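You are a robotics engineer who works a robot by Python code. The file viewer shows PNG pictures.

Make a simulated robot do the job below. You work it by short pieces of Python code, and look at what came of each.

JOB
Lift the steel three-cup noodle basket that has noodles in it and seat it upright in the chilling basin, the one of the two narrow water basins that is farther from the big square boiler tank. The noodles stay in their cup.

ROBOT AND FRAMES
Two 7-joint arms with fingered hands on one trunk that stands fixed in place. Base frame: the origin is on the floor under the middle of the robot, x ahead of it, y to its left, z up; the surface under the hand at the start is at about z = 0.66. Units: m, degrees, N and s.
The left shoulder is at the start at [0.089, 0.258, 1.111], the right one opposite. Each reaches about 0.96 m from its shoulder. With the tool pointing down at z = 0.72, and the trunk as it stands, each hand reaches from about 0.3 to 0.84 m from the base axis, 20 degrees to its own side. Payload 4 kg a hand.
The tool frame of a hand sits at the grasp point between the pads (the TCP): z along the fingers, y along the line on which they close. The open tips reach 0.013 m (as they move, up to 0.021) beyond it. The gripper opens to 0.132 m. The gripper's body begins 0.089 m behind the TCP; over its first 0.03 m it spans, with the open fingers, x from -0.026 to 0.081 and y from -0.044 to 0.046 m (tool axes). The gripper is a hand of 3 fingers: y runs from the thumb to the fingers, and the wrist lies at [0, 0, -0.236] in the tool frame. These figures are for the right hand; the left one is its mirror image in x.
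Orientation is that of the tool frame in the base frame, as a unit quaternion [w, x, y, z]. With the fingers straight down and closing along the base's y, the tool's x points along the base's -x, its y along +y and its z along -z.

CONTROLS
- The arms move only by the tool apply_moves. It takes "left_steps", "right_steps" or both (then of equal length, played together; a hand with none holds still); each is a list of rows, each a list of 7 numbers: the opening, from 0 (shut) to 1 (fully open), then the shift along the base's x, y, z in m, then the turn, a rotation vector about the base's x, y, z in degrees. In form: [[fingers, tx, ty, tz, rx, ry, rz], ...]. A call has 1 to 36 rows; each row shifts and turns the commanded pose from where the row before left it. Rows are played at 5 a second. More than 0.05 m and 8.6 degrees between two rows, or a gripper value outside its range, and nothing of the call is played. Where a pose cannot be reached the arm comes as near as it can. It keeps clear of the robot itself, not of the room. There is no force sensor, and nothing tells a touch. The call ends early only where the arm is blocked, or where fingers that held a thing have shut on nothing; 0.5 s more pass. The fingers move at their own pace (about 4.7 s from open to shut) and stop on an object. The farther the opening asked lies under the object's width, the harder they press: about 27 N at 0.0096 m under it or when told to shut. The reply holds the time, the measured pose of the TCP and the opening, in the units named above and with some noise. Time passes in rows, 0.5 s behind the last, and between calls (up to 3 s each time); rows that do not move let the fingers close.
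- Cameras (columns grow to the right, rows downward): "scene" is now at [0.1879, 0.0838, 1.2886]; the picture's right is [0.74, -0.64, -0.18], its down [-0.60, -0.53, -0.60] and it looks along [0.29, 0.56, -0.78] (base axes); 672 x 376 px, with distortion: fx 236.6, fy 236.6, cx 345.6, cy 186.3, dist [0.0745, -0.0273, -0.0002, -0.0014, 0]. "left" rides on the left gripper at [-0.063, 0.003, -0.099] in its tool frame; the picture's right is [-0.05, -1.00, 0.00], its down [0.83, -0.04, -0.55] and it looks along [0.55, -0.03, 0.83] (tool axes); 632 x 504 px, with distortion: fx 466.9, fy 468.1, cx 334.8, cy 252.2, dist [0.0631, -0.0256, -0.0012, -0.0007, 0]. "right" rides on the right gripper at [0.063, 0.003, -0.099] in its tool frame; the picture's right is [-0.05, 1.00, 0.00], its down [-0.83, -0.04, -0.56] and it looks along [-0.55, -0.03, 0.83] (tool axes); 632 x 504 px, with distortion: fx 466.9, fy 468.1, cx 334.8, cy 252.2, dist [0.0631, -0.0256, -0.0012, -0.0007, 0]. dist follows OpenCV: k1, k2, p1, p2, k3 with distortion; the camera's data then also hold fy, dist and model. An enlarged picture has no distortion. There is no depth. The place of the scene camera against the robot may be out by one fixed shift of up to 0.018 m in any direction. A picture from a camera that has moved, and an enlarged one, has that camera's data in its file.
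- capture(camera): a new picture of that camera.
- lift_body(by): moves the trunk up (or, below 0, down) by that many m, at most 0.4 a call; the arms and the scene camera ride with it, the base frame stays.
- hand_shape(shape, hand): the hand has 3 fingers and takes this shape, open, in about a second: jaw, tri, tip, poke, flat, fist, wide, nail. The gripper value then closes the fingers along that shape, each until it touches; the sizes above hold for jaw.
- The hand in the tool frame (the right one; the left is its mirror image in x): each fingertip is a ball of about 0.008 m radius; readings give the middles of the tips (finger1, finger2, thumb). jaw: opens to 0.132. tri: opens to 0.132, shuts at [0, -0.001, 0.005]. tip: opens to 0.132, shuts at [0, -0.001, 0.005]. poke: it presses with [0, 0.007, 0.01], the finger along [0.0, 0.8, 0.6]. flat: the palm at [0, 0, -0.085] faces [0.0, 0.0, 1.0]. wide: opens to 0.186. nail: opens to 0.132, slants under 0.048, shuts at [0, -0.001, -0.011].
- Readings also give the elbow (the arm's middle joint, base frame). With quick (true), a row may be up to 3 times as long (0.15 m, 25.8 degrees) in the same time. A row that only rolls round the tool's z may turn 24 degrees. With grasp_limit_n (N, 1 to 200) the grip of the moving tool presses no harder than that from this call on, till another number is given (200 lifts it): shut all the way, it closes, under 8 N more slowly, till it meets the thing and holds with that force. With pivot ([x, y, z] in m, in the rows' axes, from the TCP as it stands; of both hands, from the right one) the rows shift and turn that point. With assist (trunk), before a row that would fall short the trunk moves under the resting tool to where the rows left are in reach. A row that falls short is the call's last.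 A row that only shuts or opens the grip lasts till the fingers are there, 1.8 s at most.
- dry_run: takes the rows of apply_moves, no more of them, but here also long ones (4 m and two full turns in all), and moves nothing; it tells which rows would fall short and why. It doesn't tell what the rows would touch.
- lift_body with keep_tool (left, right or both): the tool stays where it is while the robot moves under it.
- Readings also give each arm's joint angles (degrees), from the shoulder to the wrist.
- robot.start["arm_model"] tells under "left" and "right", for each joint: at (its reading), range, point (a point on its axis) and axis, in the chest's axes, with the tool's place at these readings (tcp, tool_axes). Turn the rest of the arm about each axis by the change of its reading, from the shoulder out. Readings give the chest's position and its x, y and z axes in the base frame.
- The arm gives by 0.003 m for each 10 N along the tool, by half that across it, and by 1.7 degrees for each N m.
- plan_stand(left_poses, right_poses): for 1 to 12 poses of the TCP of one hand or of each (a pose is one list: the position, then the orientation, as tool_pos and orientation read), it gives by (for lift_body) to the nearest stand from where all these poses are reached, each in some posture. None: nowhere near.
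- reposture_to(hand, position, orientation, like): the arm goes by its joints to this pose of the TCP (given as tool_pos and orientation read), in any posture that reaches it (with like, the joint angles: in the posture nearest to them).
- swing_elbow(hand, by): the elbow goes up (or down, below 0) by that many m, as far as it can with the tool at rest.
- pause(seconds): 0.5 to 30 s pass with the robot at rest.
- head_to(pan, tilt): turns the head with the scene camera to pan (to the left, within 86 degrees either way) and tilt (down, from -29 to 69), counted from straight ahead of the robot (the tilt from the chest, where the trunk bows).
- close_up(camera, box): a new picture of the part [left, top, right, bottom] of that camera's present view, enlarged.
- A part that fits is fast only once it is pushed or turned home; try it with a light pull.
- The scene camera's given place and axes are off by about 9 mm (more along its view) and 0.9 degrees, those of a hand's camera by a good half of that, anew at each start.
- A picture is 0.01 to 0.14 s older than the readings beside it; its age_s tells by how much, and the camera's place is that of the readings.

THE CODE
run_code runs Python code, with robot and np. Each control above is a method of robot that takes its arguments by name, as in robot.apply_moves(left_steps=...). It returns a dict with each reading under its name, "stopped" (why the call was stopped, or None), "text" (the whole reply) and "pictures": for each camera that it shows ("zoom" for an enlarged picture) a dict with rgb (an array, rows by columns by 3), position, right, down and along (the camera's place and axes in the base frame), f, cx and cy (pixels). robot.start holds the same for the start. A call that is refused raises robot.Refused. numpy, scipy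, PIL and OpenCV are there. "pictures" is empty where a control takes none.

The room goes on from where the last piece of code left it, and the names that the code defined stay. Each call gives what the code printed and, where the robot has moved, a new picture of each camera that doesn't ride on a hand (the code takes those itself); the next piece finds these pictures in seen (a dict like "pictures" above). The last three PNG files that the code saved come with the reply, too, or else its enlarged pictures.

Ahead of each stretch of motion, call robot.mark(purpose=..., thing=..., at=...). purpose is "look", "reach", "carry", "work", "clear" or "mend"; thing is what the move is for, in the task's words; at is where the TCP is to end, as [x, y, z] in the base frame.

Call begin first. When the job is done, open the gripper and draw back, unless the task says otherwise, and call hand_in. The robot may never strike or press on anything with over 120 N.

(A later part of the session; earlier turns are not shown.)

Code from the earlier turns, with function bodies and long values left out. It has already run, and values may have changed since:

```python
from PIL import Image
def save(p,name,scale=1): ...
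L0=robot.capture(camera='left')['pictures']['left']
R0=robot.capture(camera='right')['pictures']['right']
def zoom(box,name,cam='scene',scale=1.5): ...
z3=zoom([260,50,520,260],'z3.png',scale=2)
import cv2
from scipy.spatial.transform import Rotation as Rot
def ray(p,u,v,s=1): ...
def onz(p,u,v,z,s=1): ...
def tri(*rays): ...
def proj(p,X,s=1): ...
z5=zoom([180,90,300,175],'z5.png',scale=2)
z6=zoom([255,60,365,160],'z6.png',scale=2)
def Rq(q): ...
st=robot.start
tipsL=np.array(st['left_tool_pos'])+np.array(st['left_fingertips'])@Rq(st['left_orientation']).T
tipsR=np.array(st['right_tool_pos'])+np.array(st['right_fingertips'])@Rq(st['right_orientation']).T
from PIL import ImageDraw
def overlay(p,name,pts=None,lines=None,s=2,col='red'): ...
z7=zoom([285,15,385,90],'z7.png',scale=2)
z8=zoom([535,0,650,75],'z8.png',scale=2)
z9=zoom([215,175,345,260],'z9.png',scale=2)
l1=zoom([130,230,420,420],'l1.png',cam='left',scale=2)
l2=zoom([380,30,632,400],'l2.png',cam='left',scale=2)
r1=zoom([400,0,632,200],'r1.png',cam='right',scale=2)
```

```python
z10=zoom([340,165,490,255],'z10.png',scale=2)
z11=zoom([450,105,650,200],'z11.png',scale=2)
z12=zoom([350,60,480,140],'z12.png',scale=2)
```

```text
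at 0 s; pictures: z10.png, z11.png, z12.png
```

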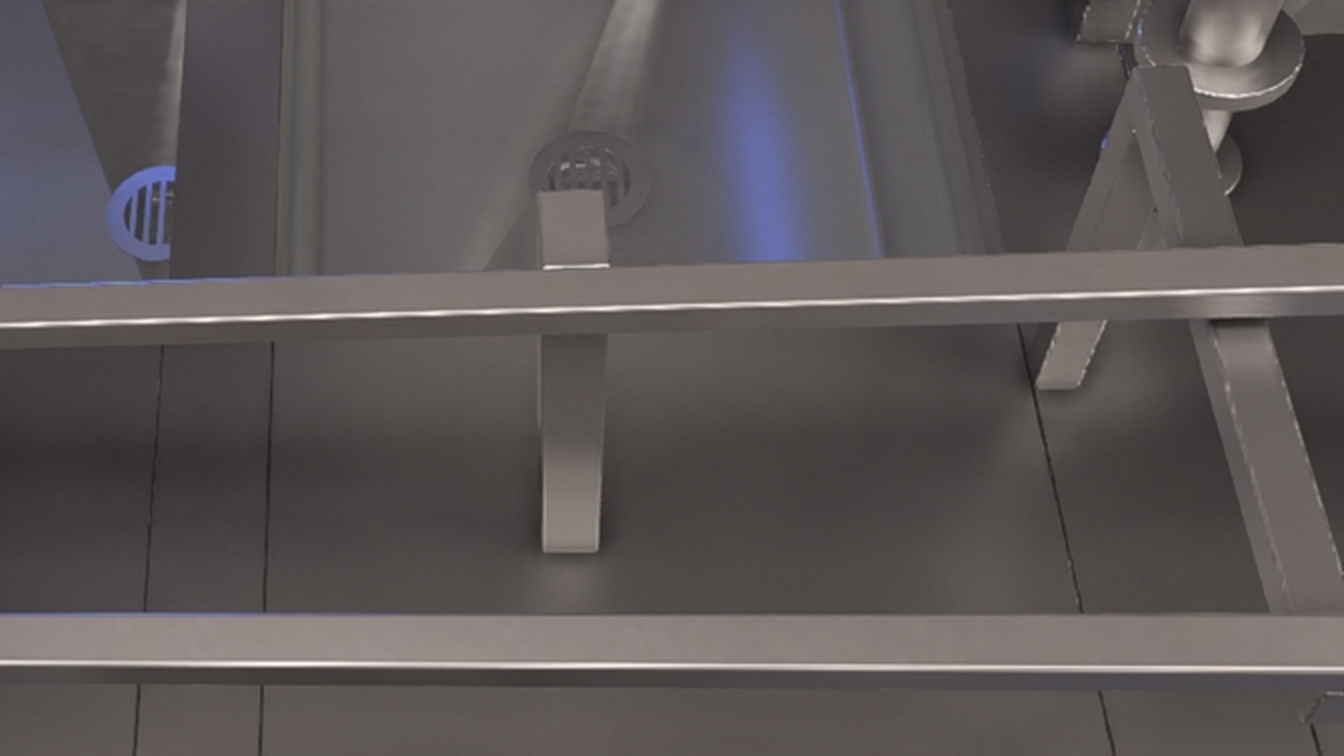

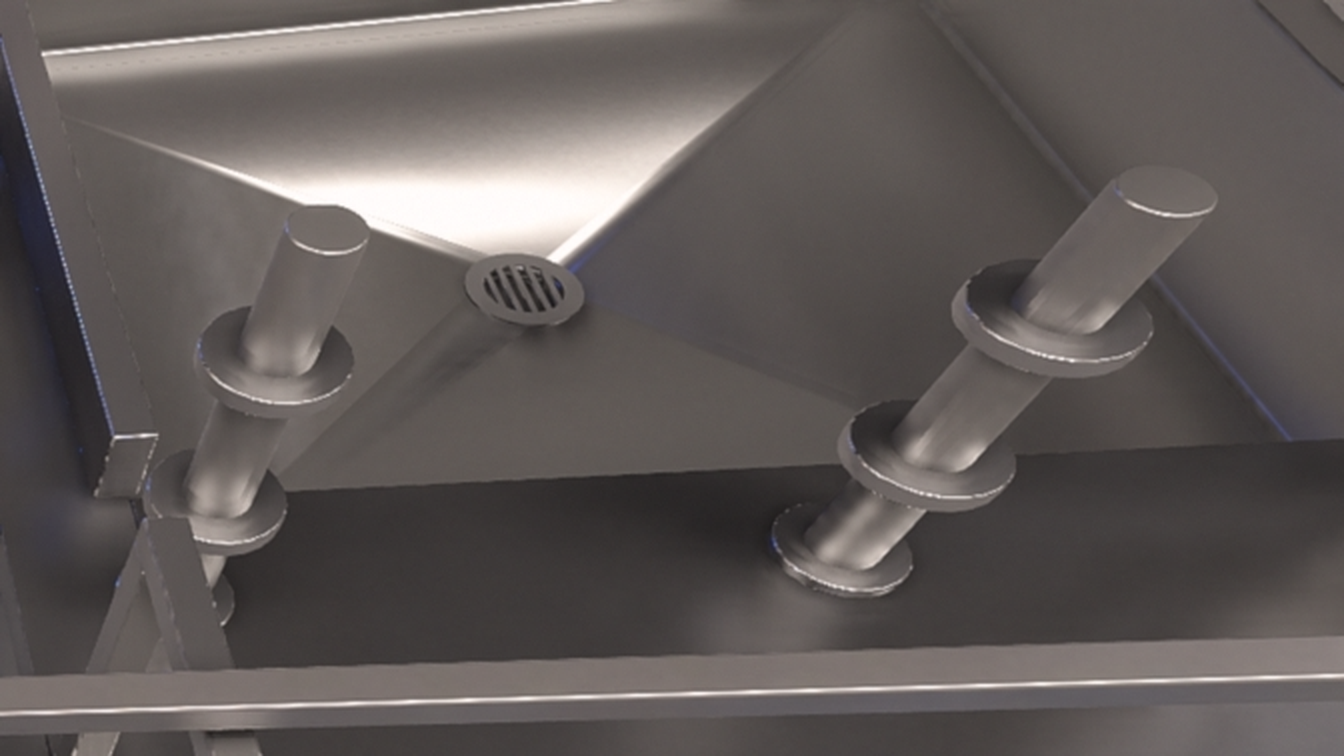

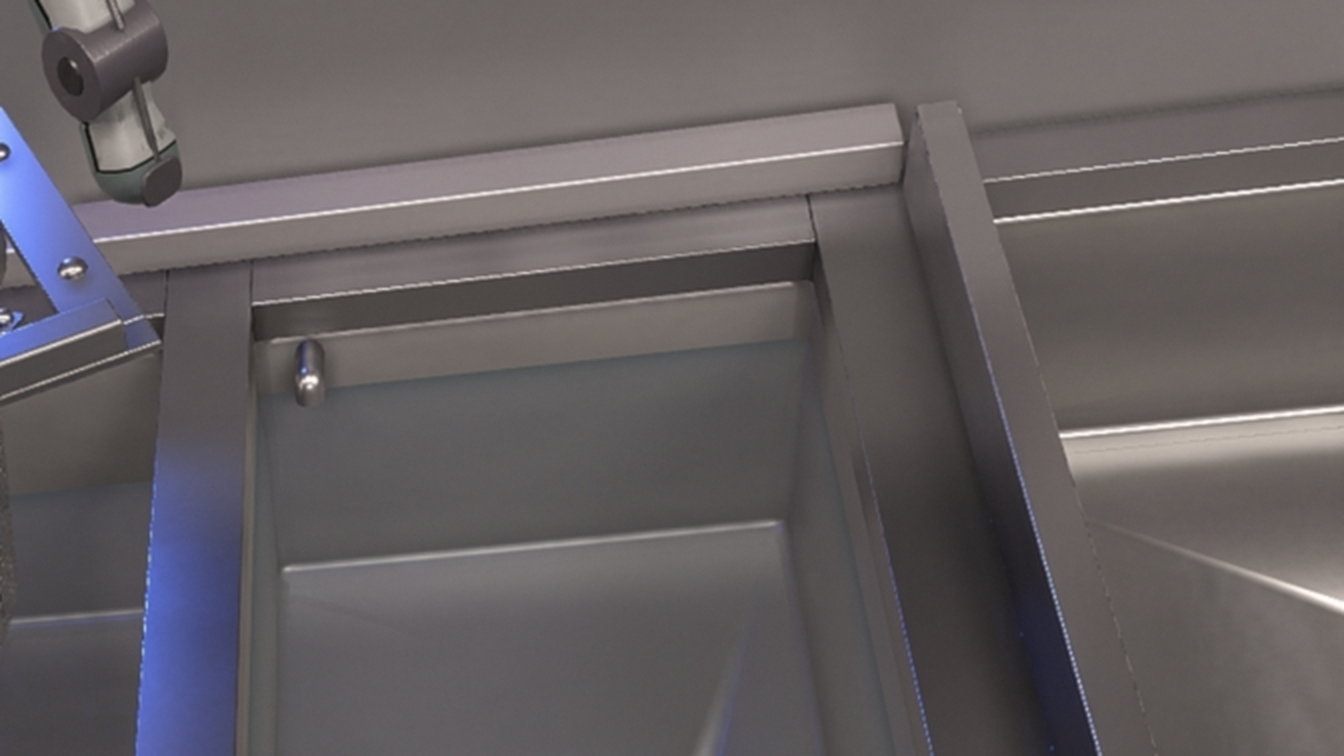

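```python
from scipy.optimize import least_squares
def corr(p,c):
    # c: 3 shift (camera axes), 3 rotvec (camera axes)
    R=np.stack([p['right'],p['down'],p['along']],1).astype(float)
    U,_,Vt=np.linalg.svd(R);R=U@Vt
    q=dict(p); q['position']=np.array(p['position'])+R@c[:3]
    R2=R@Rot.from_rotvec(c[3:6]).as_matrix()
    q['right'],q['down'],q['along']=R2.T
    return q
feat={
'tank':[('s',z9,316,239,2),('l',l1,134,450,2)],
'seam':[('s',z9,603,409,2),('l',l1,640,349,2)],
'p1tl':[('s',z9,580,207,2),('l',l1,868,690,2)],
'p1tr':[('s',z9,636,206,2),('l',l1,926,654,2)],
'rf':[('s',z9,545,233,2),('l',l1,918,770,2)],
'rn':[('s',z9,533,272,2),('l',l1,957,799,2)],
'p1bf':[('s',z9,824,465,2),('l',l1,918,230,2)],
'p1bn':[('s',z9,806,547,2),('l',l1,990,292,2)],
'r2f':[('s',z9,947,563,2),('l',l2,862,937,2)],
'r2n':[('s',z9,938,612,2),('l',l2,883,957,2)],
'peg1':[('s',z11,327,229,2),('r',r1,745,780,2)],
'peg2':[('s',z11,1166,191,2),('r',R0,484,493,1.5)],
'sdrain':[('s',z11,524,288,2),('r',R0,653,445,1.5)],
}
known=[('s',z7,499,408,2,tipsL[0]),('s',z7,418,455,2,tipsL[1]),('s',z7,905,630,2,tipsL[2]),('s',z8,352,595,2,tipsR[0])]
def angres(p,c,X,u,v,s):
    q=corr(p,c); return (proj(q,X,s)[0]-[u,v])/(p['f']*s)
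names=list(feat)
X0=np.array([tri(*[ray(p,u,v,s) for _,p,u,v,s in feat[n]])[0] for n in names])
def res(x):
    C={'s':x[:6],'l':x[6:12],'r':x[12:18]};X=dict(zip(names,x[18:].reshape(-1,3)));r=[]
    for n in names:
        for c,p,u,v,s in feat[n]: r+=list(angres(p,C[c],X[n],u,v,s)/0.0015)
    for c,p,u,v,s,P in known: r+=list(angres(p,C[c],P,u,v,s)/0.003)
    r+=list(C['s'][:3]/0.012)+list(C['s'][3:]/0.012)
    for c in 'lr': r+=list(C[c][:3]/0.003)+list(C[c][3:]/0.006)
    r+=[(X['seam'][2]-X['p1bf'][2])/0.002,(X['seam'][2]-X['p1bn'][2])/0.002]
    r+=list((X['p1tr']-X['p1bf'])[:2]/0.001)
    return np.array(r)
sol=least_squares(res,np.r_[np.zeros(18),X0.ravel()],x_scale=0.01)
C={'s':sol.x[:6],'l':sol.x[6:12],'r':sol.x[12:18]}
print(C,sol.cost); print(sol.fun.round(1))
for n,X in zip(names,sol.x[18:].reshape(-1,3)): print(n,X)
```

```text
{'s': array([ 0.006 ,  0.0141,  0.0107, -0.0145,  0.0035, -0.0099]), 'l': array([-0.0008,  0.0015, -0.0029, -0.0016, -0.0012, -0.0002]), 'r': array([-0.0048,  0.0005,  0.    , -0.003 , -0.001 , -0.0009])} 6.661773060428367
[ 0.2  0.1 -0.1  0.2 -0.4 -0.   0.2 -0.3  0.2  0.1 -0.1  0.1 -0.2  0.3
  0.2  0.   0.4  0.2 -0.2  0.3  0.4  0.1 -0.2  0.2 -0.4 -0.5  0.1 -0.4
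  0.1 -0.1 -0.   0.1 -0.3 -0.   0.2 -0.2  0.   0.  -0.   0.  -0.2 -0.3
 -0.2 -0.1 -0.3 -0.2 -0.4  0.1  0.4  0.4  0.5  0.1  0.2  0.  -0.7  0.3
  0.1 -0.4  0.5  0.1  0.5  1.2  0.9 -1.2  0.3 -0.8 -0.3  0.5 -1.  -0.3
 -0.2 -0.  -1.6  0.2  0.  -0.5 -0.2 -0.1  0.   0.2  0.4  0.3]
tank [0.1158 0.7159 0.6661]
seam [0.1607 0.5667 0.6646]
p1tl [0.1953 0.5025 0.821 ]
p1tr [0.2067 0.4906 0.8207]
rf [0.1839 0.4913 0.8324]
rn [0.1752 0.4824 0.8326]
p1bf [0.2062 0.4903 0.6645]
p1bn [0.1853 0.4689 0.6643]
r2f [0.2079 0.333  0.832 ]
r2n [0.1994 0.324  0.8328]
peg1 [0.6572 0.2211 0.8649]
peg2 [0.8299 0.0596 0.8468]
sdrain [1.0528 0.2364 0.5377]
at 0 s; pictures: none, as the robot has not moved
```

```python
ZC=0.664
S=lambda p:corr(p,C['s']); Lc=lambda p:corr(p,C['l']); Rc=lambda p:corr(p,C['r'])
b2_fl=onz(S(z12),252,304,ZC,2); b2_fr=onz(S(z12),816,241,ZC,2)
b2_nl=onz(Lc(l2),655,169,ZC,2); b1_nr=onz(Lc(l2),561,244,ZC,2); b1_nl=onz(Lc(l2),166,567,ZC,2)
print(b2_fl,b2_fr,b2_nl,b1_nr,b1_nl)
for a,b in [(b2_fl,b2_fr),(b2_nl,b2_fl),(b1_nl,b1_nr),(b1_nl,b2_nl)]:
    d=b-a; print(np.linalg.norm(d),np.degrees(np.arctan2(d[1],d[0])))
print('right edge',onz(S(z10),1018,325,ZC,2),onz(S(z10),1082,610,ZC,2),onz(Rc(r1),540,55,ZC,2),onz(Rc(r1),1160,810,ZC,2))
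print('left edge',onz(S(z10),273,345,ZC,2),onz(S(z10),265,610,ZC,2))
# basket
print('mid cup bottom', onz(S(z6),490,632,ZC,2), onz(S(z6),470,708,ZC,2),'right cup bottom',onz(S(z6),833,506,ZC,2))
for z in [0.78,0.80,0.82,0.84,0.86]:
    print(z,'rim right',onz(S(z6),756,236,z,2),'rim mid',onz(S(z6),356,378,z,2),'rim left',onz(S(z5),432,350,z,2))
```

```text
[0.8075 0.8045 0.664 ] [0.9824 0.6277 0.664 ] [0.4078 0.4064 0.664 ] [0.3796 0.4356 0.664 ] [0.2333 0.5828 0.664 ]
0.24867822830278696 -45.314883496040075
0.5641114546482549 44.89090528399892
0.20757436037733804 -45.18705996342516
0.24823179981994375 -45.31016301036708
right edge [0.5728 0.2196 0.664 ] [0.501  0.1477 0.664 ] [0.5937 0.2408 0.664 ] [0.7564 0.403  0.664 ]
left edge [0.3968 0.3953 0.664 ] [0.3254 0.3237 0.664 ]
mid cup bottom [0.377  0.8358 0.664 ] [0.3402 0.7958 0.664 ] right cup bottom [0.5538 0.7655 0.664 ]
0.78 rim right [0.5878 0.829  0.78  ] rim mid [0.3931 0.9072 0.78  ] rim left [0.1981 0.9857 0.78  ]
0.8 rim right [0.5714 0.7985 0.8   ] rim mid [0.3847 0.8734 0.8   ] rim left [0.1977 0.9487 0.8   ]
0.82 rim right [0.5551 0.7679 0.82  ] rim mid [0.3763 0.8397 0.82  ] rim left [0.1972 0.9117 0.82  ]
0.84 rim right [0.5388 0.7373 0.84  ] rim mid [0.3679 0.8059 0.84  ] rim left [0.1967 0.8747 0.84  ]
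0.86 rim right [0.5224 0.7067 0.86  ] rim mid [0.3595 0.7721 0.86  ] rim left [0.1963 0.8378 0.86  ]
at 0 s; pictures: none, as the robot has not moved
```

```python
za=zoom([215,15,295,75],'za.png',scale=2)
zb=zoom([185,35,265,130],'zb.png',scale=2)
zc=zoom([225,55,315,125],'zc.png',scale=2)
for z in [0.81,0.82]:
    pts={'fr':onz(S(z6),914,66,z,2),'nr':onz(S(z6),1055,274,z,2),'fl':onz(S(z5),188,292,z,2),'near':onz(S(z5),250,581,z,2)}
    print(z,pts,np.linalg.norm(pts['fr']-pts['fl']),np.linalg.norm(pts['fr']-pts['nr']))
```

```text
0.81 {'fr': array([0.7044, 0.8344, 0.81  ]), 'nr': array([0.6241, 0.6411, 0.81  ]), 'fl': array([0.1363, 1.0681, 0.81  ]), 'near': array([0.0978, 0.8581, 0.81  ])} 0.6143126389920274 0.20932307573919084
0.82 {'fr': array([0.6932, 0.818 , 0.82  ]), 'nr': array([0.6146, 0.6289, 0.82  ]), 'fl': array([0.1374, 1.0467, 0.82  ]), 'near': array([0.0997, 0.8412, 0.82  ])} 0.6009792716900936 0.20477981669412132
at 0 s; pictures: za.png, zb.png, zc.png
```

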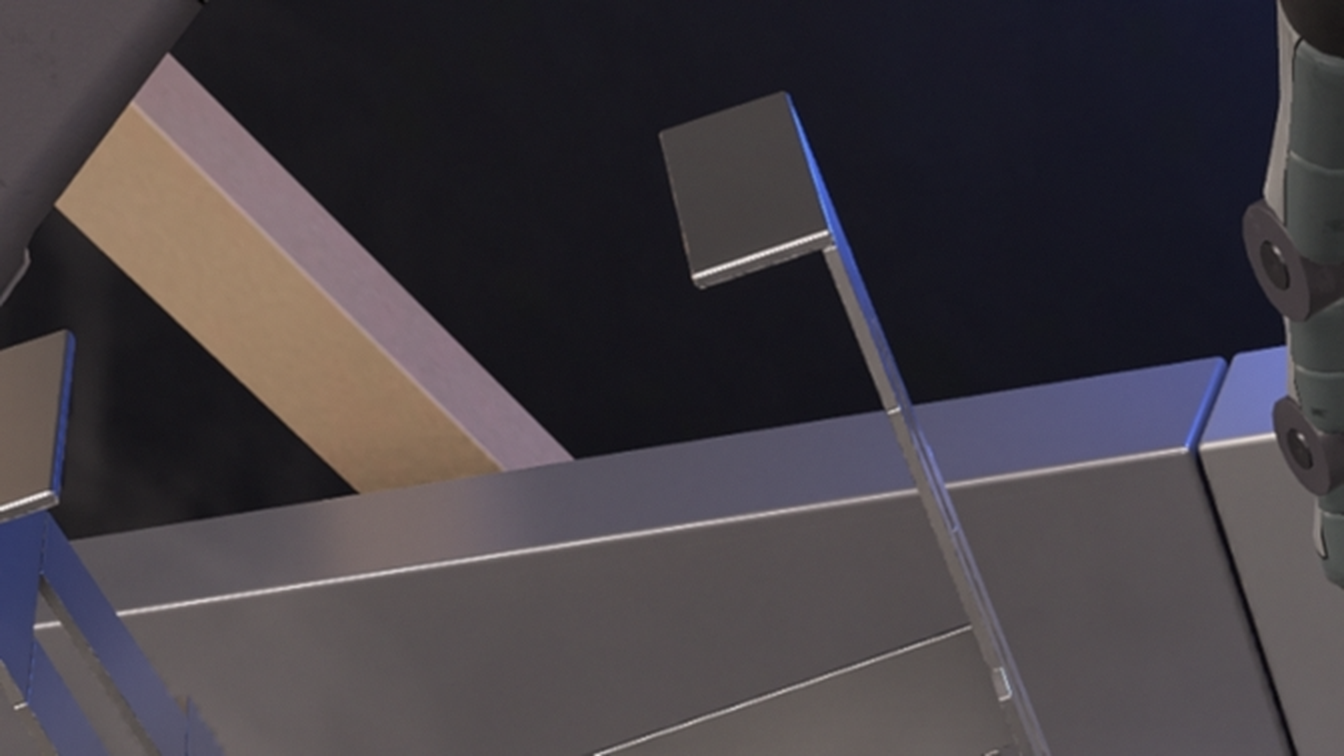

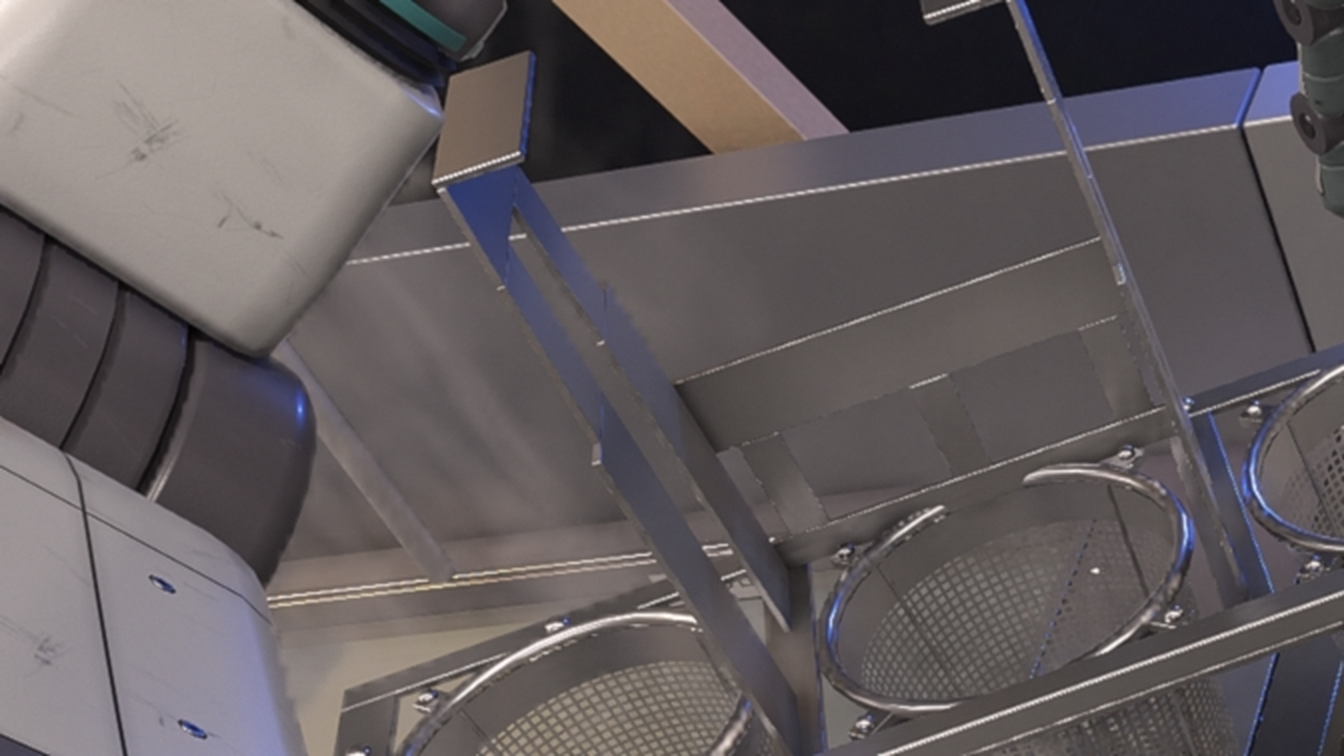

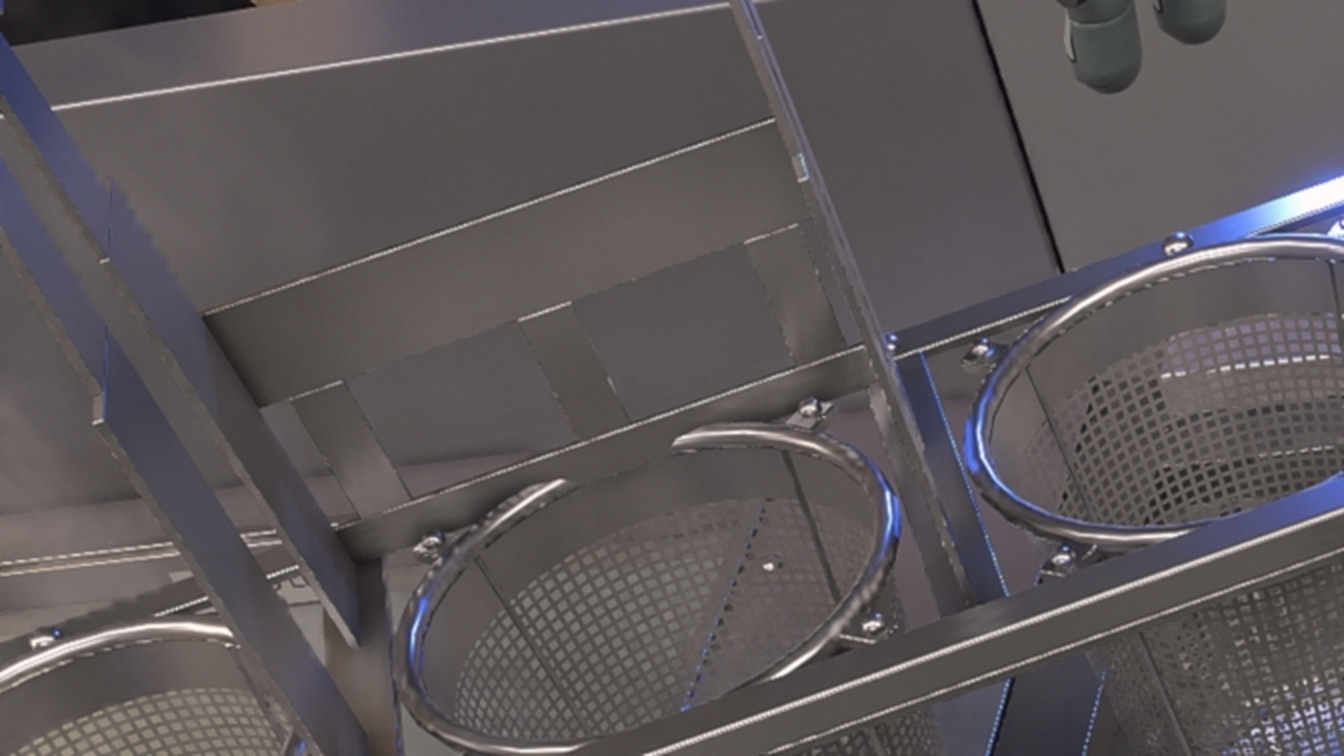

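```python
th=np.radians(-22.3); A=np.array([np.cos(th),np.sin(th),0]);B=np.array([-np.sin(th),np.cos(th),0]);Z=np.array([0,0,1.])
O=np.array([0.374,0.836,ZC])
def tob(X): X=np.array(X)-O; return np.array([X@A,X@B,X[2]])
def onplane(p,u,v,n,d0,s=2):
    o,d=ray(p,u,v,s); t=(d0-(o-O)@n)/(d@n); return o+t*d
for z in [0.815,0.82]:
    print(z,'leg base',tob(onz(S(zc),357,644,z,2)),'right leg base',tob(onz(S(zc),965,608,z,2)),tob(onz(S(zc),940,615,z,2)))
    print(' frame',[tob(onz(S(p),u,v,z,2)) for p,u,v in [(z6,914,66),(z6,1055,274),(z5,188,292),(z5,250,581)]])
    print(' rim',[tob(onz(S(p),u,v,z,2)) for p,u,v in [(z6,756,236),(z6,356,378),(z5,432,350),(zc,562,485),(zc,676,445),(zc,400,670),(zc,897,510)]])
    print(' plate bottom',tob(onz(S(zc),375,560,z,2)),tob(onz(S(zc),860,388,z,2)))
for z in [1.04,1.06,1.08,1.10]:
    print(z,[tob(onz(S(zb),u,v,z,2))[:2] for u,v in [(433,180),(522,152),(532,52),(449,77)]],[tob(onz(S(za),u,v,z,2))[:2] for u,v in [(694,277),(829,233),(787,92),(660,134)]])
for b in [0.06,0.07]:
    print(b,[tob(onplane(S(zc),u,v,B,b)) for u,v in [(205,316),(774,121),(262,407),(798,226),(335,528),(862,346),(343,381),(520,320),(571,304),(746,243)]])
```

```text
0.815 leg base [-0.0967  0.0399  0.151 ] right leg base [ 0.0932 -0.056   0.151 ] [ 0.0853 -0.0551  0.151 ]
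 frame [array([0.3042, 0.1142, 0.151 ]), array([ 0.3033, -0.0928,  0.151 ]), array([-0.3034,  0.1149,  0.151 ]), array([-0.2599, -0.0918,  0.151 ])]
 rim [array([0.1943, 0.0143, 0.151 ]), array([-0.0005,  0.0129,  0.151 ]), array([-0.1957,  0.0116,  0.151 ]), array([-0.022 ,  0.0924,  0.151 ]), array([0.0186, 0.0926, 0.151 ]), array([-0.0834,  0.0166,  0.151 ]), array([0.0828, 0.0087, 0.151 ])]
 plate bottom [-0.0883  0.0862  0.151 ] [0.0837 0.0883 0.151 ]
0.82 leg base [-0.0944  0.031   0.156 ] right leg base [ 0.0935 -0.0638  0.156 ] [ 0.0857 -0.0629  0.156 ]
 frame [array([0.3022, 0.1045, 0.156 ]), array([ 0.3012, -0.1003,  0.156 ]), array([-0.2988,  0.1051,  0.156 ]), array([-0.2558, -0.0993,  0.156 ])]
 rim [array([0.1934, 0.0057, 0.156 ]), array([0.0007, 0.0042, 0.156 ]), array([-0.1923,  0.003 ,  0.156 ]), array([-0.0205,  0.0829,  0.156 ]), array([0.0197, 0.0831, 0.156 ]), array([-0.0812,  0.008 ,  0.156 ]), array([0.0832, 0.0001, 0.156 ])]
 plate bottom [-0.0861  0.0768  0.156 ] [0.0841 0.0788 0.156 ]
1.04 [array([-0.0974, -0.0343]), array([-0.0678, -0.0358]), array([-0.068 ,  0.0521]), array([-0.0981,  0.0545])] [array([ 0.0679, -0.036 ]), array([ 0.0969, -0.0366]), array([0.0976, 0.0533]), array([0.068 , 0.0533])]
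1.06 [array([-0.0791, -0.0983]), array([-0.052 , -0.0996]), array([-0.0522, -0.0193]), array([-0.0797, -0.0171])] [array([ 0.0719, -0.0998]), array([ 0.0984, -0.1003]), array([ 0.099 , -0.0182]), array([ 0.072 , -0.0182])]
1.08 [array([-0.0607, -0.1622]), array([-0.0362, -0.1634]), array([-0.0364, -0.0908]), array([-0.0613, -0.0888])] [array([ 0.076 , -0.1636]), array([ 0.0999, -0.164 ]), array([ 0.1005, -0.0897]), array([ 0.076 , -0.0897])]
1.1 [array([-0.0424, -0.2261]), array([-0.0204, -0.2272]), array([-0.0206, -0.1622]), array([-0.0429, -0.1604])] [array([ 0.08  , -0.2274]), array([ 0.1014, -0.2278]), array([ 0.1019, -0.1613]), array([ 0.08  , -0.1613])]
0.06 [array([-0.0879,  0.06  ,  0.2531]), array([0.0911, 0.06  , 0.2533]), array([-0.0875,  0.06  ,  0.2226]), array([0.0859, 0.06  , 0.2217]), array([-0.0879,  0.06  ,  0.1793]), array([0.0905, 0.06  , 0.179 ]), array([-0.0618,  0.06  ,  0.2221]), array([-0.0046,  0.06  ,  0.2221]), array([0.0117, 0.06  , 0.2217]), array([0.0689, 0.06  , 0.2219])]
0.07 [array([-0.0903,  0.07  ,  0.2489]), array([0.0908, 0.07  , 0.2491]), array([-0.09 ,  0.07 ,  0.218]), array([0.0855, 0.07  , 0.217 ]), array([-0.0903,  0.07  ,  0.1741]), array([0.0902, 0.07  , 0.1739]), array([-0.0639,  0.07  ,  0.2175]), array([-0.006 ,  0.07  ,  0.2175]), array([0.0105, 0.07  , 0.2171]), array([0.0684, 0.07  , 0.2173])]
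at 0 s; pictures: none, as the robot has not moved
```

```python
def totool(p,u,v,pos,q,x0,s=2):
    o,d=ray(p,u,v,s);R=Rq(q);o=R.T@(o-np.array(pos));d=R.T@d;return o+d*(x0-o[0])/d[0]
print('R finger1',[totool(S(z8),u,v,st['right_tool_pos'],st['right_orientation'],x) for u,v,x in [(755,161,0.024),(468,447,0.023),(352,595,0.012)]])
print('L thumb',[totool(S(z7),u,v,st['left_tool_pos'],st['left_orientation'],x) for u,v,x in [(665,45,0),(757,337,0.013),(838,530,0.011),(905,630,0.0)]])
print('L f2',[totool(S(z7),u,v,st['left_tool_pos'],st['left_orientation'],x) for u,v,x in [(400,15,0.012),(346,215,0.024),(365,367,0.023),(418,455,0.012)]])
def quat(R): q=Rot.from_matrix(R).as_quat(); return [q[3],q[0],q[1],q[2]]
Rz=lambda d:Rot.from_euler('z',d,degrees=True).as_matrix()
Rdown=np.diag([-1.,1,-1])
g=O-0.094*A+0.004*B; g[2]=0.97
poses=[list(g)+quat(Rz(67.7)@Rdown),list(g+[0,0,0.09])+quat(Rz(67.7)@Rdown),[0.629,0.45,1.06]+quat(Rz(134.8)@Rdown),[0.629,0.45,0.815]+quat(Rz(134.8)@Rdown)]
print(robot.plan_stand(left_poses=[[float(x) for x in p] for p in poses])['text'])
p0=np.array(st['left_tool_pos']);pre=g-0.13*B;pre[2]=1.023
rows=[[1,*(pre-p0),0,0,67.7],[1,*(g-pre),0,0,0],[1,0,0,0.09,0,0,0],[1,*(np.array([0.629,0.45,1.06])-g-[0,0,0.09]),0,0,67.1],[1,0,0,-0.245,0,0,0]]
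print(robot.dry_run(left_steps=np.array(rows,float).tolist())['text'])
zd=zoom([280,0,380,85],'zd.png',scale=2)
ze=zoom([0,20,130,290],'ze.png',scale=2)
```

```text
R finger1 [array([ 0.024 ,  0.0564, -0.0508]), array([ 0.023 ,  0.0679, -0.019 ]), array([0.012 , 0.074 , 0.0053])]
L thumb [array([ 0.    , -0.0321, -0.0868]), array([ 0.013 , -0.0618, -0.0511]), array([ 0.011 , -0.0734, -0.0192]), array([ 0.    , -0.0745,  0.0051])]
L f2 [array([ 0.012 ,  0.0317, -0.0865]), array([ 0.024 ,  0.051 , -0.0536]), array([ 0.023 ,  0.0637, -0.0214]), array([0.012 , 0.0726, 0.0043])]
by: 0.0
every row is in reach
left fingertips at the last pose, as now bent (base frame): [[0.566, 0.405, 0.811], [0.583, 0.388, 0.811], [0.68, 0.502, 0.812]]
at 0 s; pictures: scene, zd.png, ze.png
```

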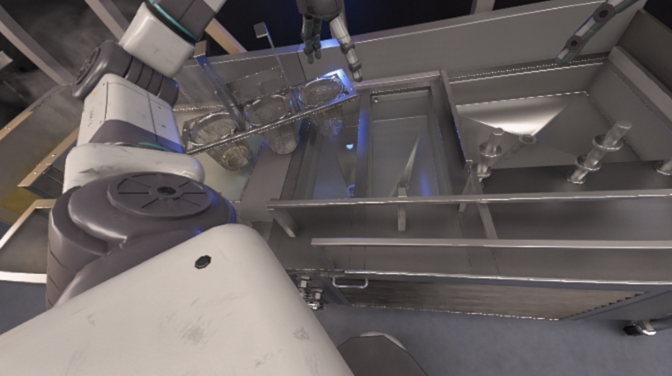

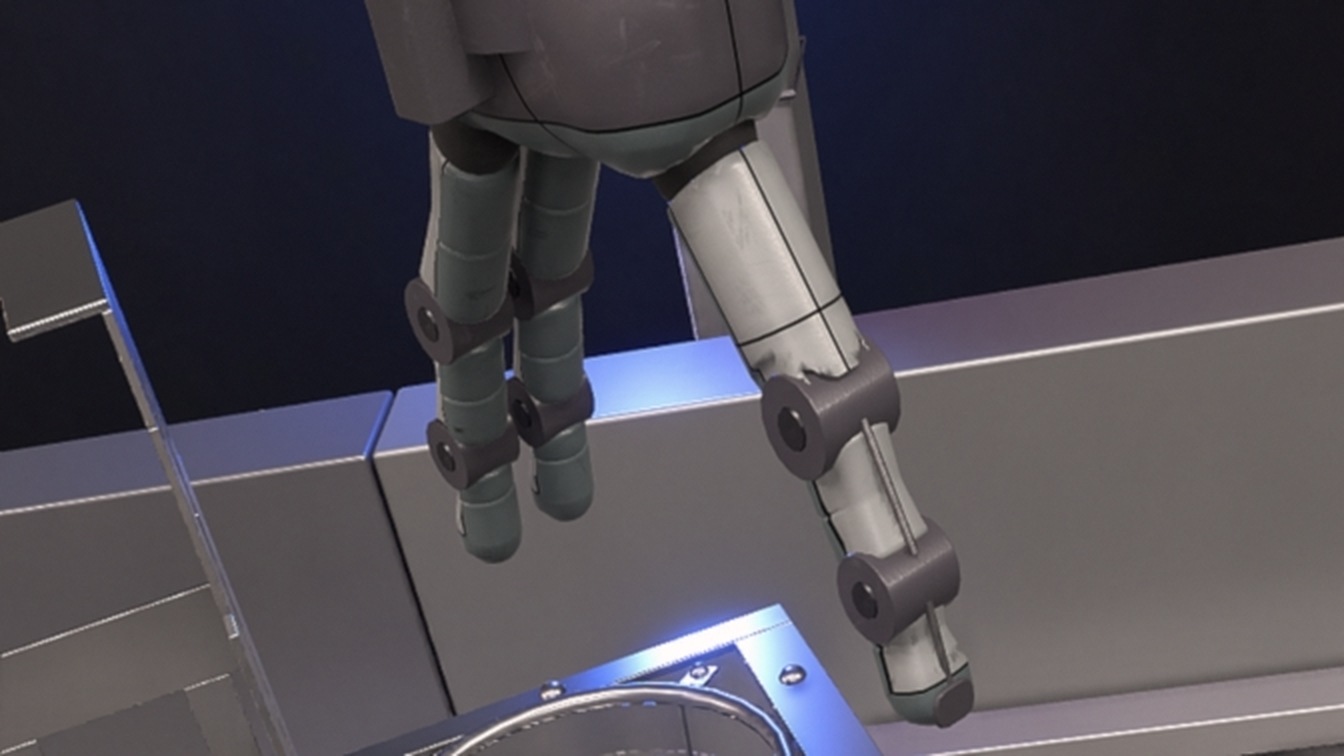

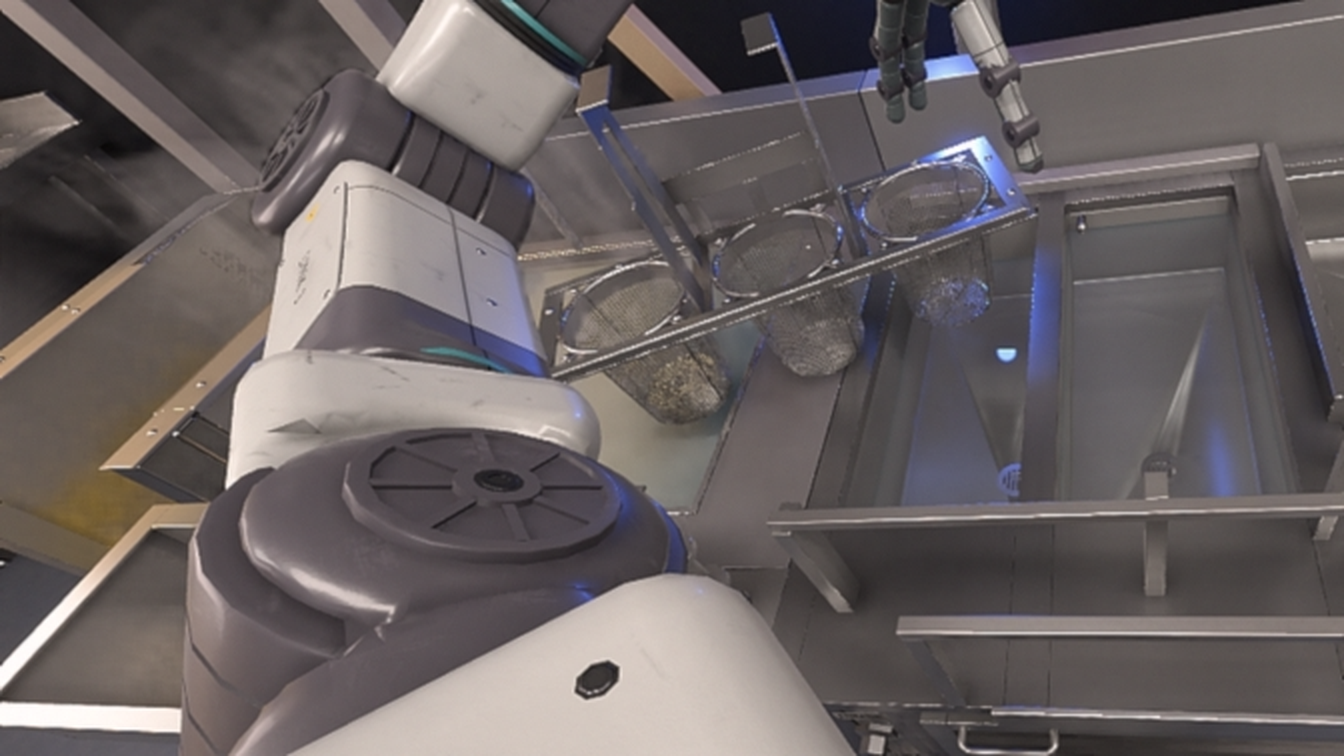

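```python
zf=zoom([188,35,235,100],'zf.png',scale=2)
im=np.asarray(zf['rgb']).astype(float)[:,150:520]; im=np.clip((im-40)*2.2,0,255).astype(np.uint8)
Image.fromarray(im).resize((370*3,378*3),Image.LANCZOS).save('zf_c.png')
print([tob(onplane(S(zb),u,v,A,-0.091)) for u,v in [(506,288),(516,205),(512,240),(605,342),(605,285),(601,462),(603,400),(788,630)]])
tu=np.radians(-45.15);U=np.array([np.cos(tu),np.sin(tu),0]);V=np.array([-np.sin(tu),np.cos(tu),0])
def tou(X): X=np.array(X)-b2_nl; return np.array([X@U,X@V,X[2]+ZC])
def onpl(p,u,v,n,P0,s=2):
    o,d=ray(p,u,v,s); return o+d*((P0-o)@n)/(d@n)
print('corners',tou(b2_fl),tou(b2_fr))
led=onz(S(z12),900,184,ZC,2);print('ledge foot',tou(led),'top',tou(onpl(S(z12),902,144,V,led)))
dv=onz(S(z11),95,495,ZC,2);print('divider',tou(dv),tou(onpl(S(z11),112,436,V,dv)))
pb=onz(Lc(l2),990,157,ZC,2);print('post2',tou(pb),tou(onz(S(z10),543,551,ZC,2)),tou(onpl(S(z10),538,193,V,pb)))
p3=onz(S(z10),1036,389,ZC,2);print('post3',tou(p3),tou(onpl(S(z10),1138,68,U,p3)))
print('rail',tou([0.1839,0.4913,0.8324]),'peg',tou([0.6572,0.2211,0.8649]))
bs=onz(S(z12),1100,118,ZC,2);print('splash',tou(bs),tou(onpl(S(z7),1100,240,V,bs)))
print('floor far',tou(onpl(S(z12),285,570,V,b2_fl)),tou(onpl(S(z12),778,524,V,b2_fl)),'water',tou(onpl(S(z12),600,360,V,b2_fl)),'nozzle',tou(onpl(S(z12),310,352,V,b2_fl)))
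print('basket centre',tou(O),[tou(O+i*0.3*A+j*0.103*B) for i in(-1,1) for j in (-1,1)])
```

```text
[array([-0.091 , -0.0551,  0.3473]), array([-0.091 ,  0.0114,  0.3468]), array([-0.091 , -0.0175,  0.3469]), array([-0.091 ,  0.0141,  0.2947]), array([-0.091 ,  0.0593,  0.296 ]), array([-0.091 , -0.0751,  0.2946]), array([-0.091 , -0.0309,  0.2947]), array([-0.091 ,  0.0153,  0.1644])]
corners [-0.0004  0.5641  0.664 ] [0.2483 0.5634 0.664 ]
ledge foot [0.2885 0.6001 0.664 ] top [0.287  0.6001 0.683 ]
divider [0.2901 0.1062 0.664 ] [0.2892 0.1062 0.7021]
post2 [ 0.0895 -0.0746  0.664 ] [ 0.0903 -0.0961  0.664 ] [ 0.0901 -0.0746  0.8332]
post3 [ 0.2499 -0.0393  0.664 ] [ 0.2499 -0.0283  0.8159]
rail [-0.2182 -0.0989  0.8324] peg [0.3072 0.0461 0.8649]
splash [0.3782 0.6338 0.664 ] [0.0383 0.6338 0.8414]
floor far [0.002  0.5641 0.5108] [0.2451 0.5641 0.5115] water [0.157  0.5641 0.615 ] nozzle [0.0241 0.5641 0.6357]
basket centre [-0.3285  0.279   0.664 ] [array([-0.5649,  0.0676,  0.664 ]), array([-0.6449,  0.2574,  0.664 ]), array([-0.012 ,  0.3006,  0.664 ]), array([-0.092 ,  0.4904,  0.664 ])]
at 0 s; pictures: zf.png, zf_c.png
```

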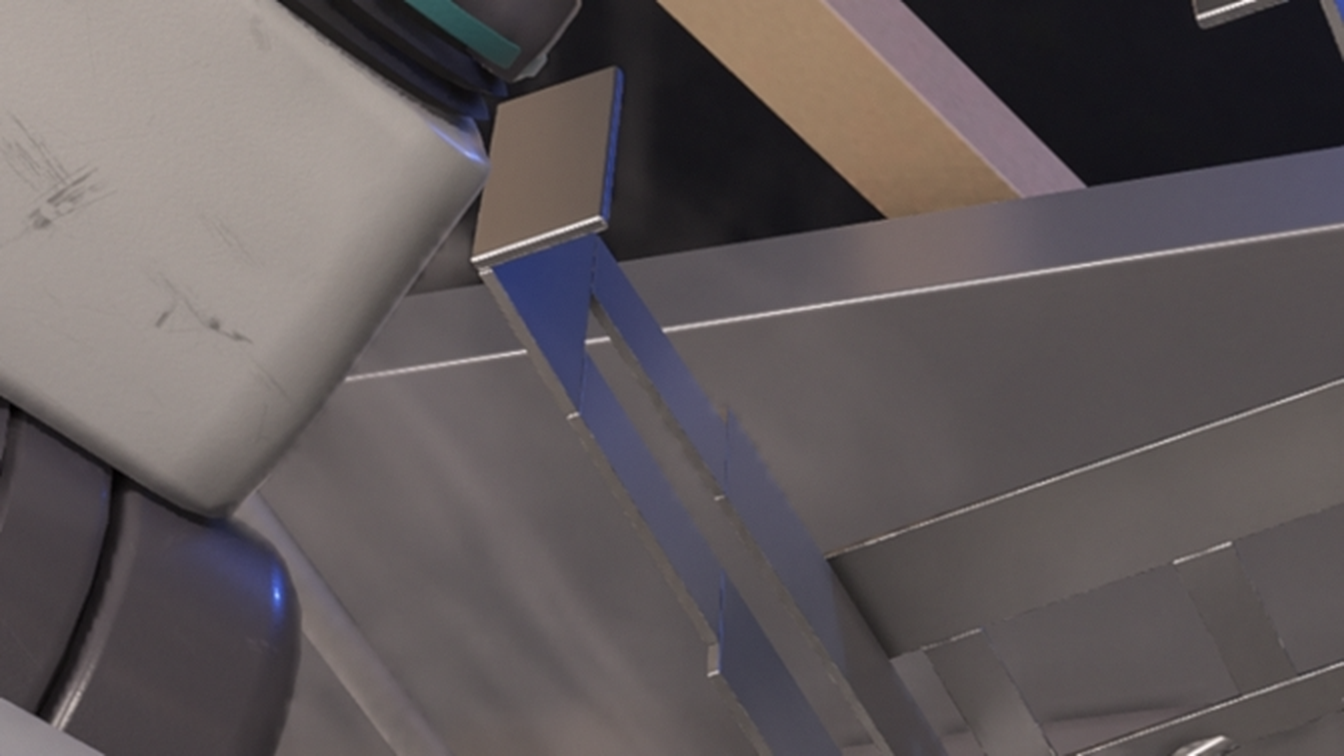

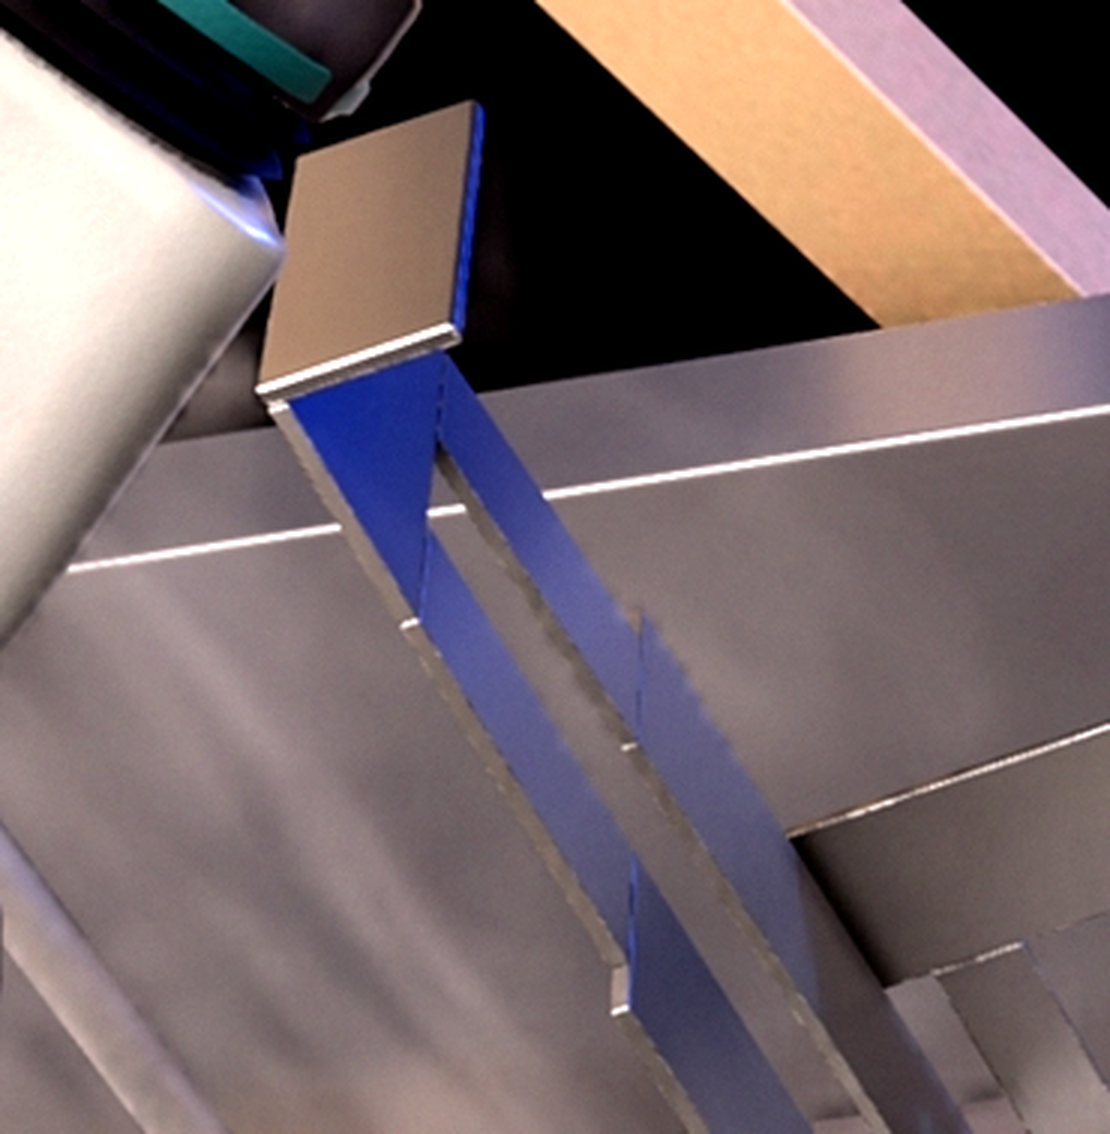

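```python
robot.mark(purpose='look',thing='space above the noodle basket',at=[float(x) for x in p0])
r=robot.head_to(pan=54,tilt=24); print(r['text'])
s1=robot.capture(camera='scene')['pictures']['scene']; save(s1,'s1.png',2)
```

```text
clock: 1.2
left_tool_pos: [0.4645, 0.5125, 1.0228]
left_orientation: [-0.001, -0.001, 1.0, -0.001]
left_grip_width: 0.1319
left_shape: jaw
left_fingertips: [[-0.012, 0.074, 0.0051], [0.0125, 0.0745, 0.0051], [0.0002, -0.0752, 0.0042]]
left_joint angles: [56.6, 87.2, -19.1, 97.5, -89.0, 113.7, -80.8]
left_elbow: [0.1276, 0.598, 1.1083]
right_tool_pos: [0.5858, 0.087, 1.0765]
right_orientation: [-0.001, 0.0, 1.0, -0.001]
right_grip_width: 0.1316
right_shape: jaw
right_fingertips: [[0.0122, 0.0735, 0.0052], [-0.0118, 0.0741, 0.0042], [-0.0002, -0.0749, 0.0034]]
right_joint angles: [109.2, 0.0, -65.1, 78.6, 90.4, -115.4, -10.2]
right_elbow: [0.4263, -0.2295, 1.1546]
trunk travel left (down, up): [-0.154, 0.307]
chest position: [0.0562, 0.0018, 1.1198]
chest axes: [[0.97, -0.0006, -0.2432], [0.0, 1.0, -0.0025], [0.2432, 0.0024, 0.97]]
head pan, tilt: [53.9, 24.0]
at 1 s; pictures: scene, s1.png
```

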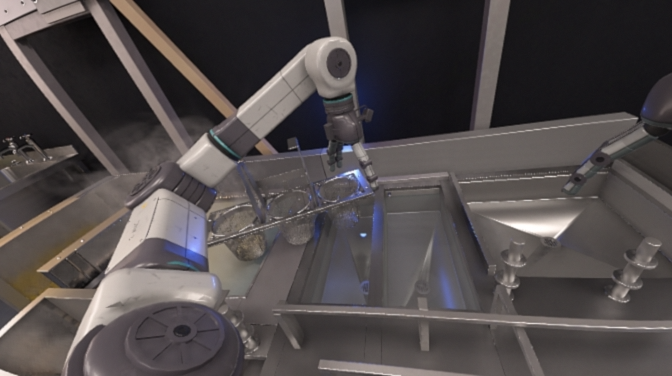

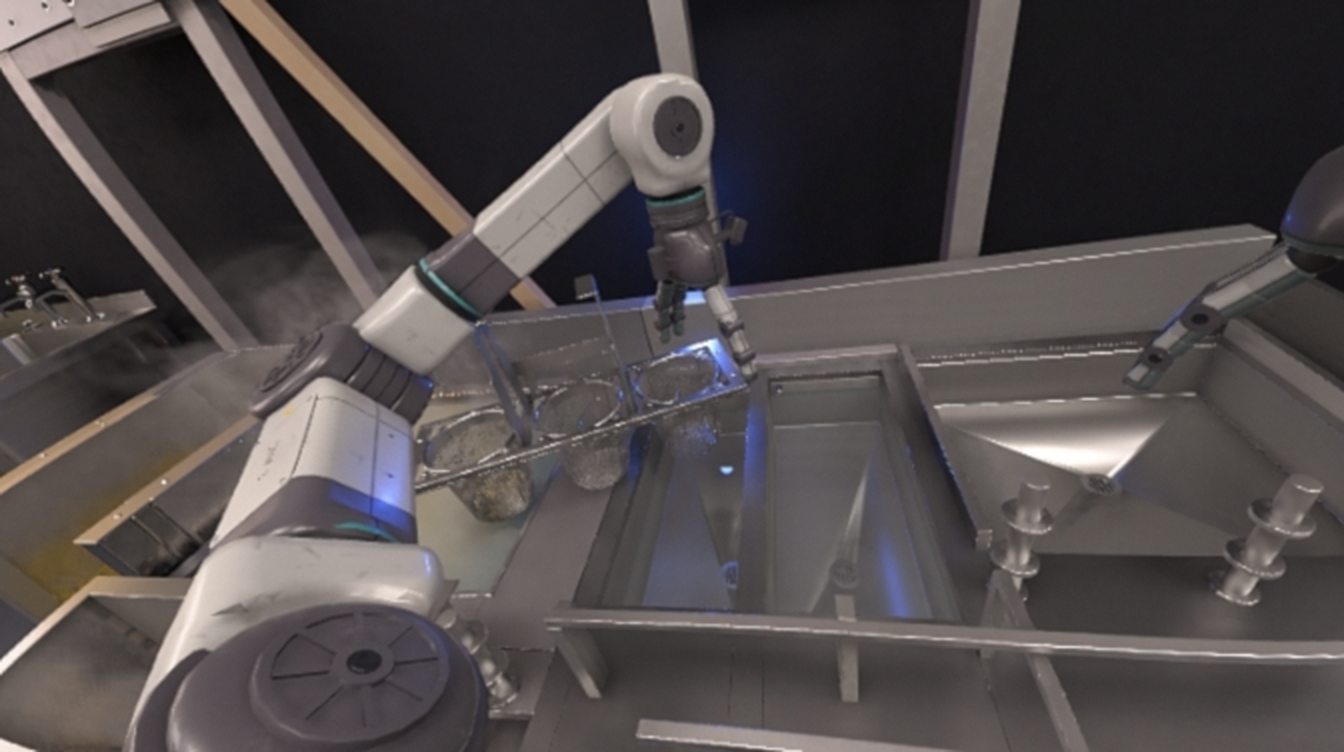

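```python
cmd={'p':np.array([0.465,0.5125,1.023]),'R':Rdown.copy(),'g':1.0}
sm=lambda t:(lambda t:t*t*(3-2*t))(np.clip(t,0,1))
def torows(path):
    p,R=cmd['p'],cmd['R'];rows=[]
    for g_,P,Rm in path:
        rows.append([float(g_),*map(float,P-p),*map(float,Rot.from_matrix(Rm@R.T).as_rotvec(degrees=True))]);p,R=P,Rm
    return rows
def line(P,Rm,g_,n,frm=None):
    g0,p,R=frm or (cmd['g'],cmd['p'],cmd['R']);rv=Rot.from_matrix(Rm@R.T).as_rotvec()
    return [(g0+(g_-g0)*i/n,p+(P-p)*sm(i/n),Rot.from_rotvec(rv*sm(i/n)).as_matrix()@R) for i in range(1,n+1)]
def play(path,**kw):
    global last
    last=r=robot.apply_moves(left_steps=torows(path),**kw)
    cmd['g'],cmd['p'],cmd['R']=path[-1]
    print('stopped',r['stopped'],'cmd',cmd['p'],'rot err',Rot.from_matrix(Rq(r['left_orientation'])@cmd['R'].T).as_rotvec(degrees=True))
    print('\n'.join(l for l in r['text'].split('\n') if not l.startswith('right')))
    return r
Rg=Rz(67.7)@Rdown
P1=O-0.088*A+0.036*B;P1[2]=1.085
n=18;path=[]
for i in range(1,n+1):
    t=i/n;P=cmd['p']+(P1-cmd['p'])*sm(t);P[2]=1.023+(1.095-1.023)*sm(t/0.45)-0.01*sm((t-0.75)/0.25)
    path.append((1-0.3*t,P,Rz(67.7*sm(t))@Rdown))
rows=np.array(torows(path));print(np.linalg.norm(rows[:,1:4],axis=1).max(),np.abs(rows[:,6]).max())
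print(robot.dry_run(left_steps=rows.tolist())['text'])
```

```text
0.03496054285358028 5.6184499314129
every row is in reach
left fingertips at the last pose, as now bent (base frame): [[0.241, 0.941, 1.081], [0.232, 0.919, 1.081], [0.374, 0.874, 1.082]]
at 1 s; pictures: scene
```

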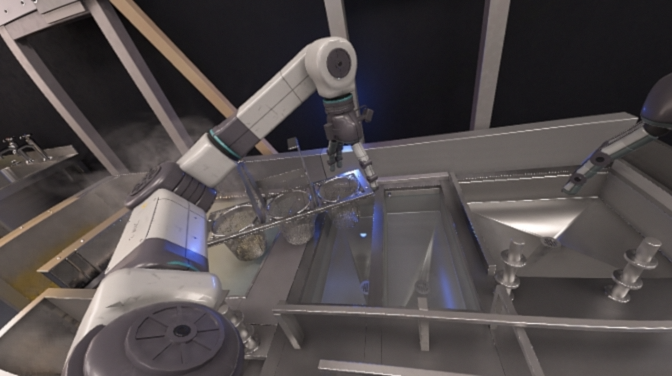

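```python
robot.mark(purpose='reach',thing='steel three-cup noodle basket',at=[0.301,0.905,0.972])
rA=play(path)
L1=robot.capture(camera='left')['pictures']['left']; save(L1,'l_1.png',2)
def zoomat(X,w,h,name):
    p=S(robot.capture(camera='scene')['pictures']['scene']);u,v=proj(p,X)[0]
    return zoom([int(max(0,u-w/2)),int(max(0,v-h/2)),int(min(672,u+w/2)),int(min(376,v+h/2))],name,scale=2)
zg=zoomat(P1,100,90,'zg.png')
```

```text
stopped None cmd [0.3062 0.9027 1.085 ] rot err [-0.0952 -0.0638 -0.1291]
clock: 5.4
left_tool_pos: [0.3062, 0.9055, 1.0865]
left_orientation: [0.0, -0.556, 0.831, -0.001]
left_grip_width: 0.0914
left_shape: jaw
left_fingertips: [[-0.0129, 0.0537, 0.0045], [0.0123, 0.0542, 0.0054], [0.0006, -0.0551, 0.0037]]
left_joint angles: [-3.0, 111.7, -9.2, 12.5, -59.0, 104.6, -94.3]
left_elbow: [0.1556, 0.5762, 1.2174]
left joints allow a turn about the tool's z of: [70.0, -260.0]
trunk travel left (down, up): [-0.154, 0.307]
chest position: [0.0564, 0.0038, 1.1188]
chest axes: [[0.9698, -0.0008, -0.244], [0.0, 1.0, -0.0032], [0.244, 0.0031, 0.9698]]
head pan, tilt: [53.9, 24.0]
at 5 s; pictures: scene, l_1.png, zg.png
```

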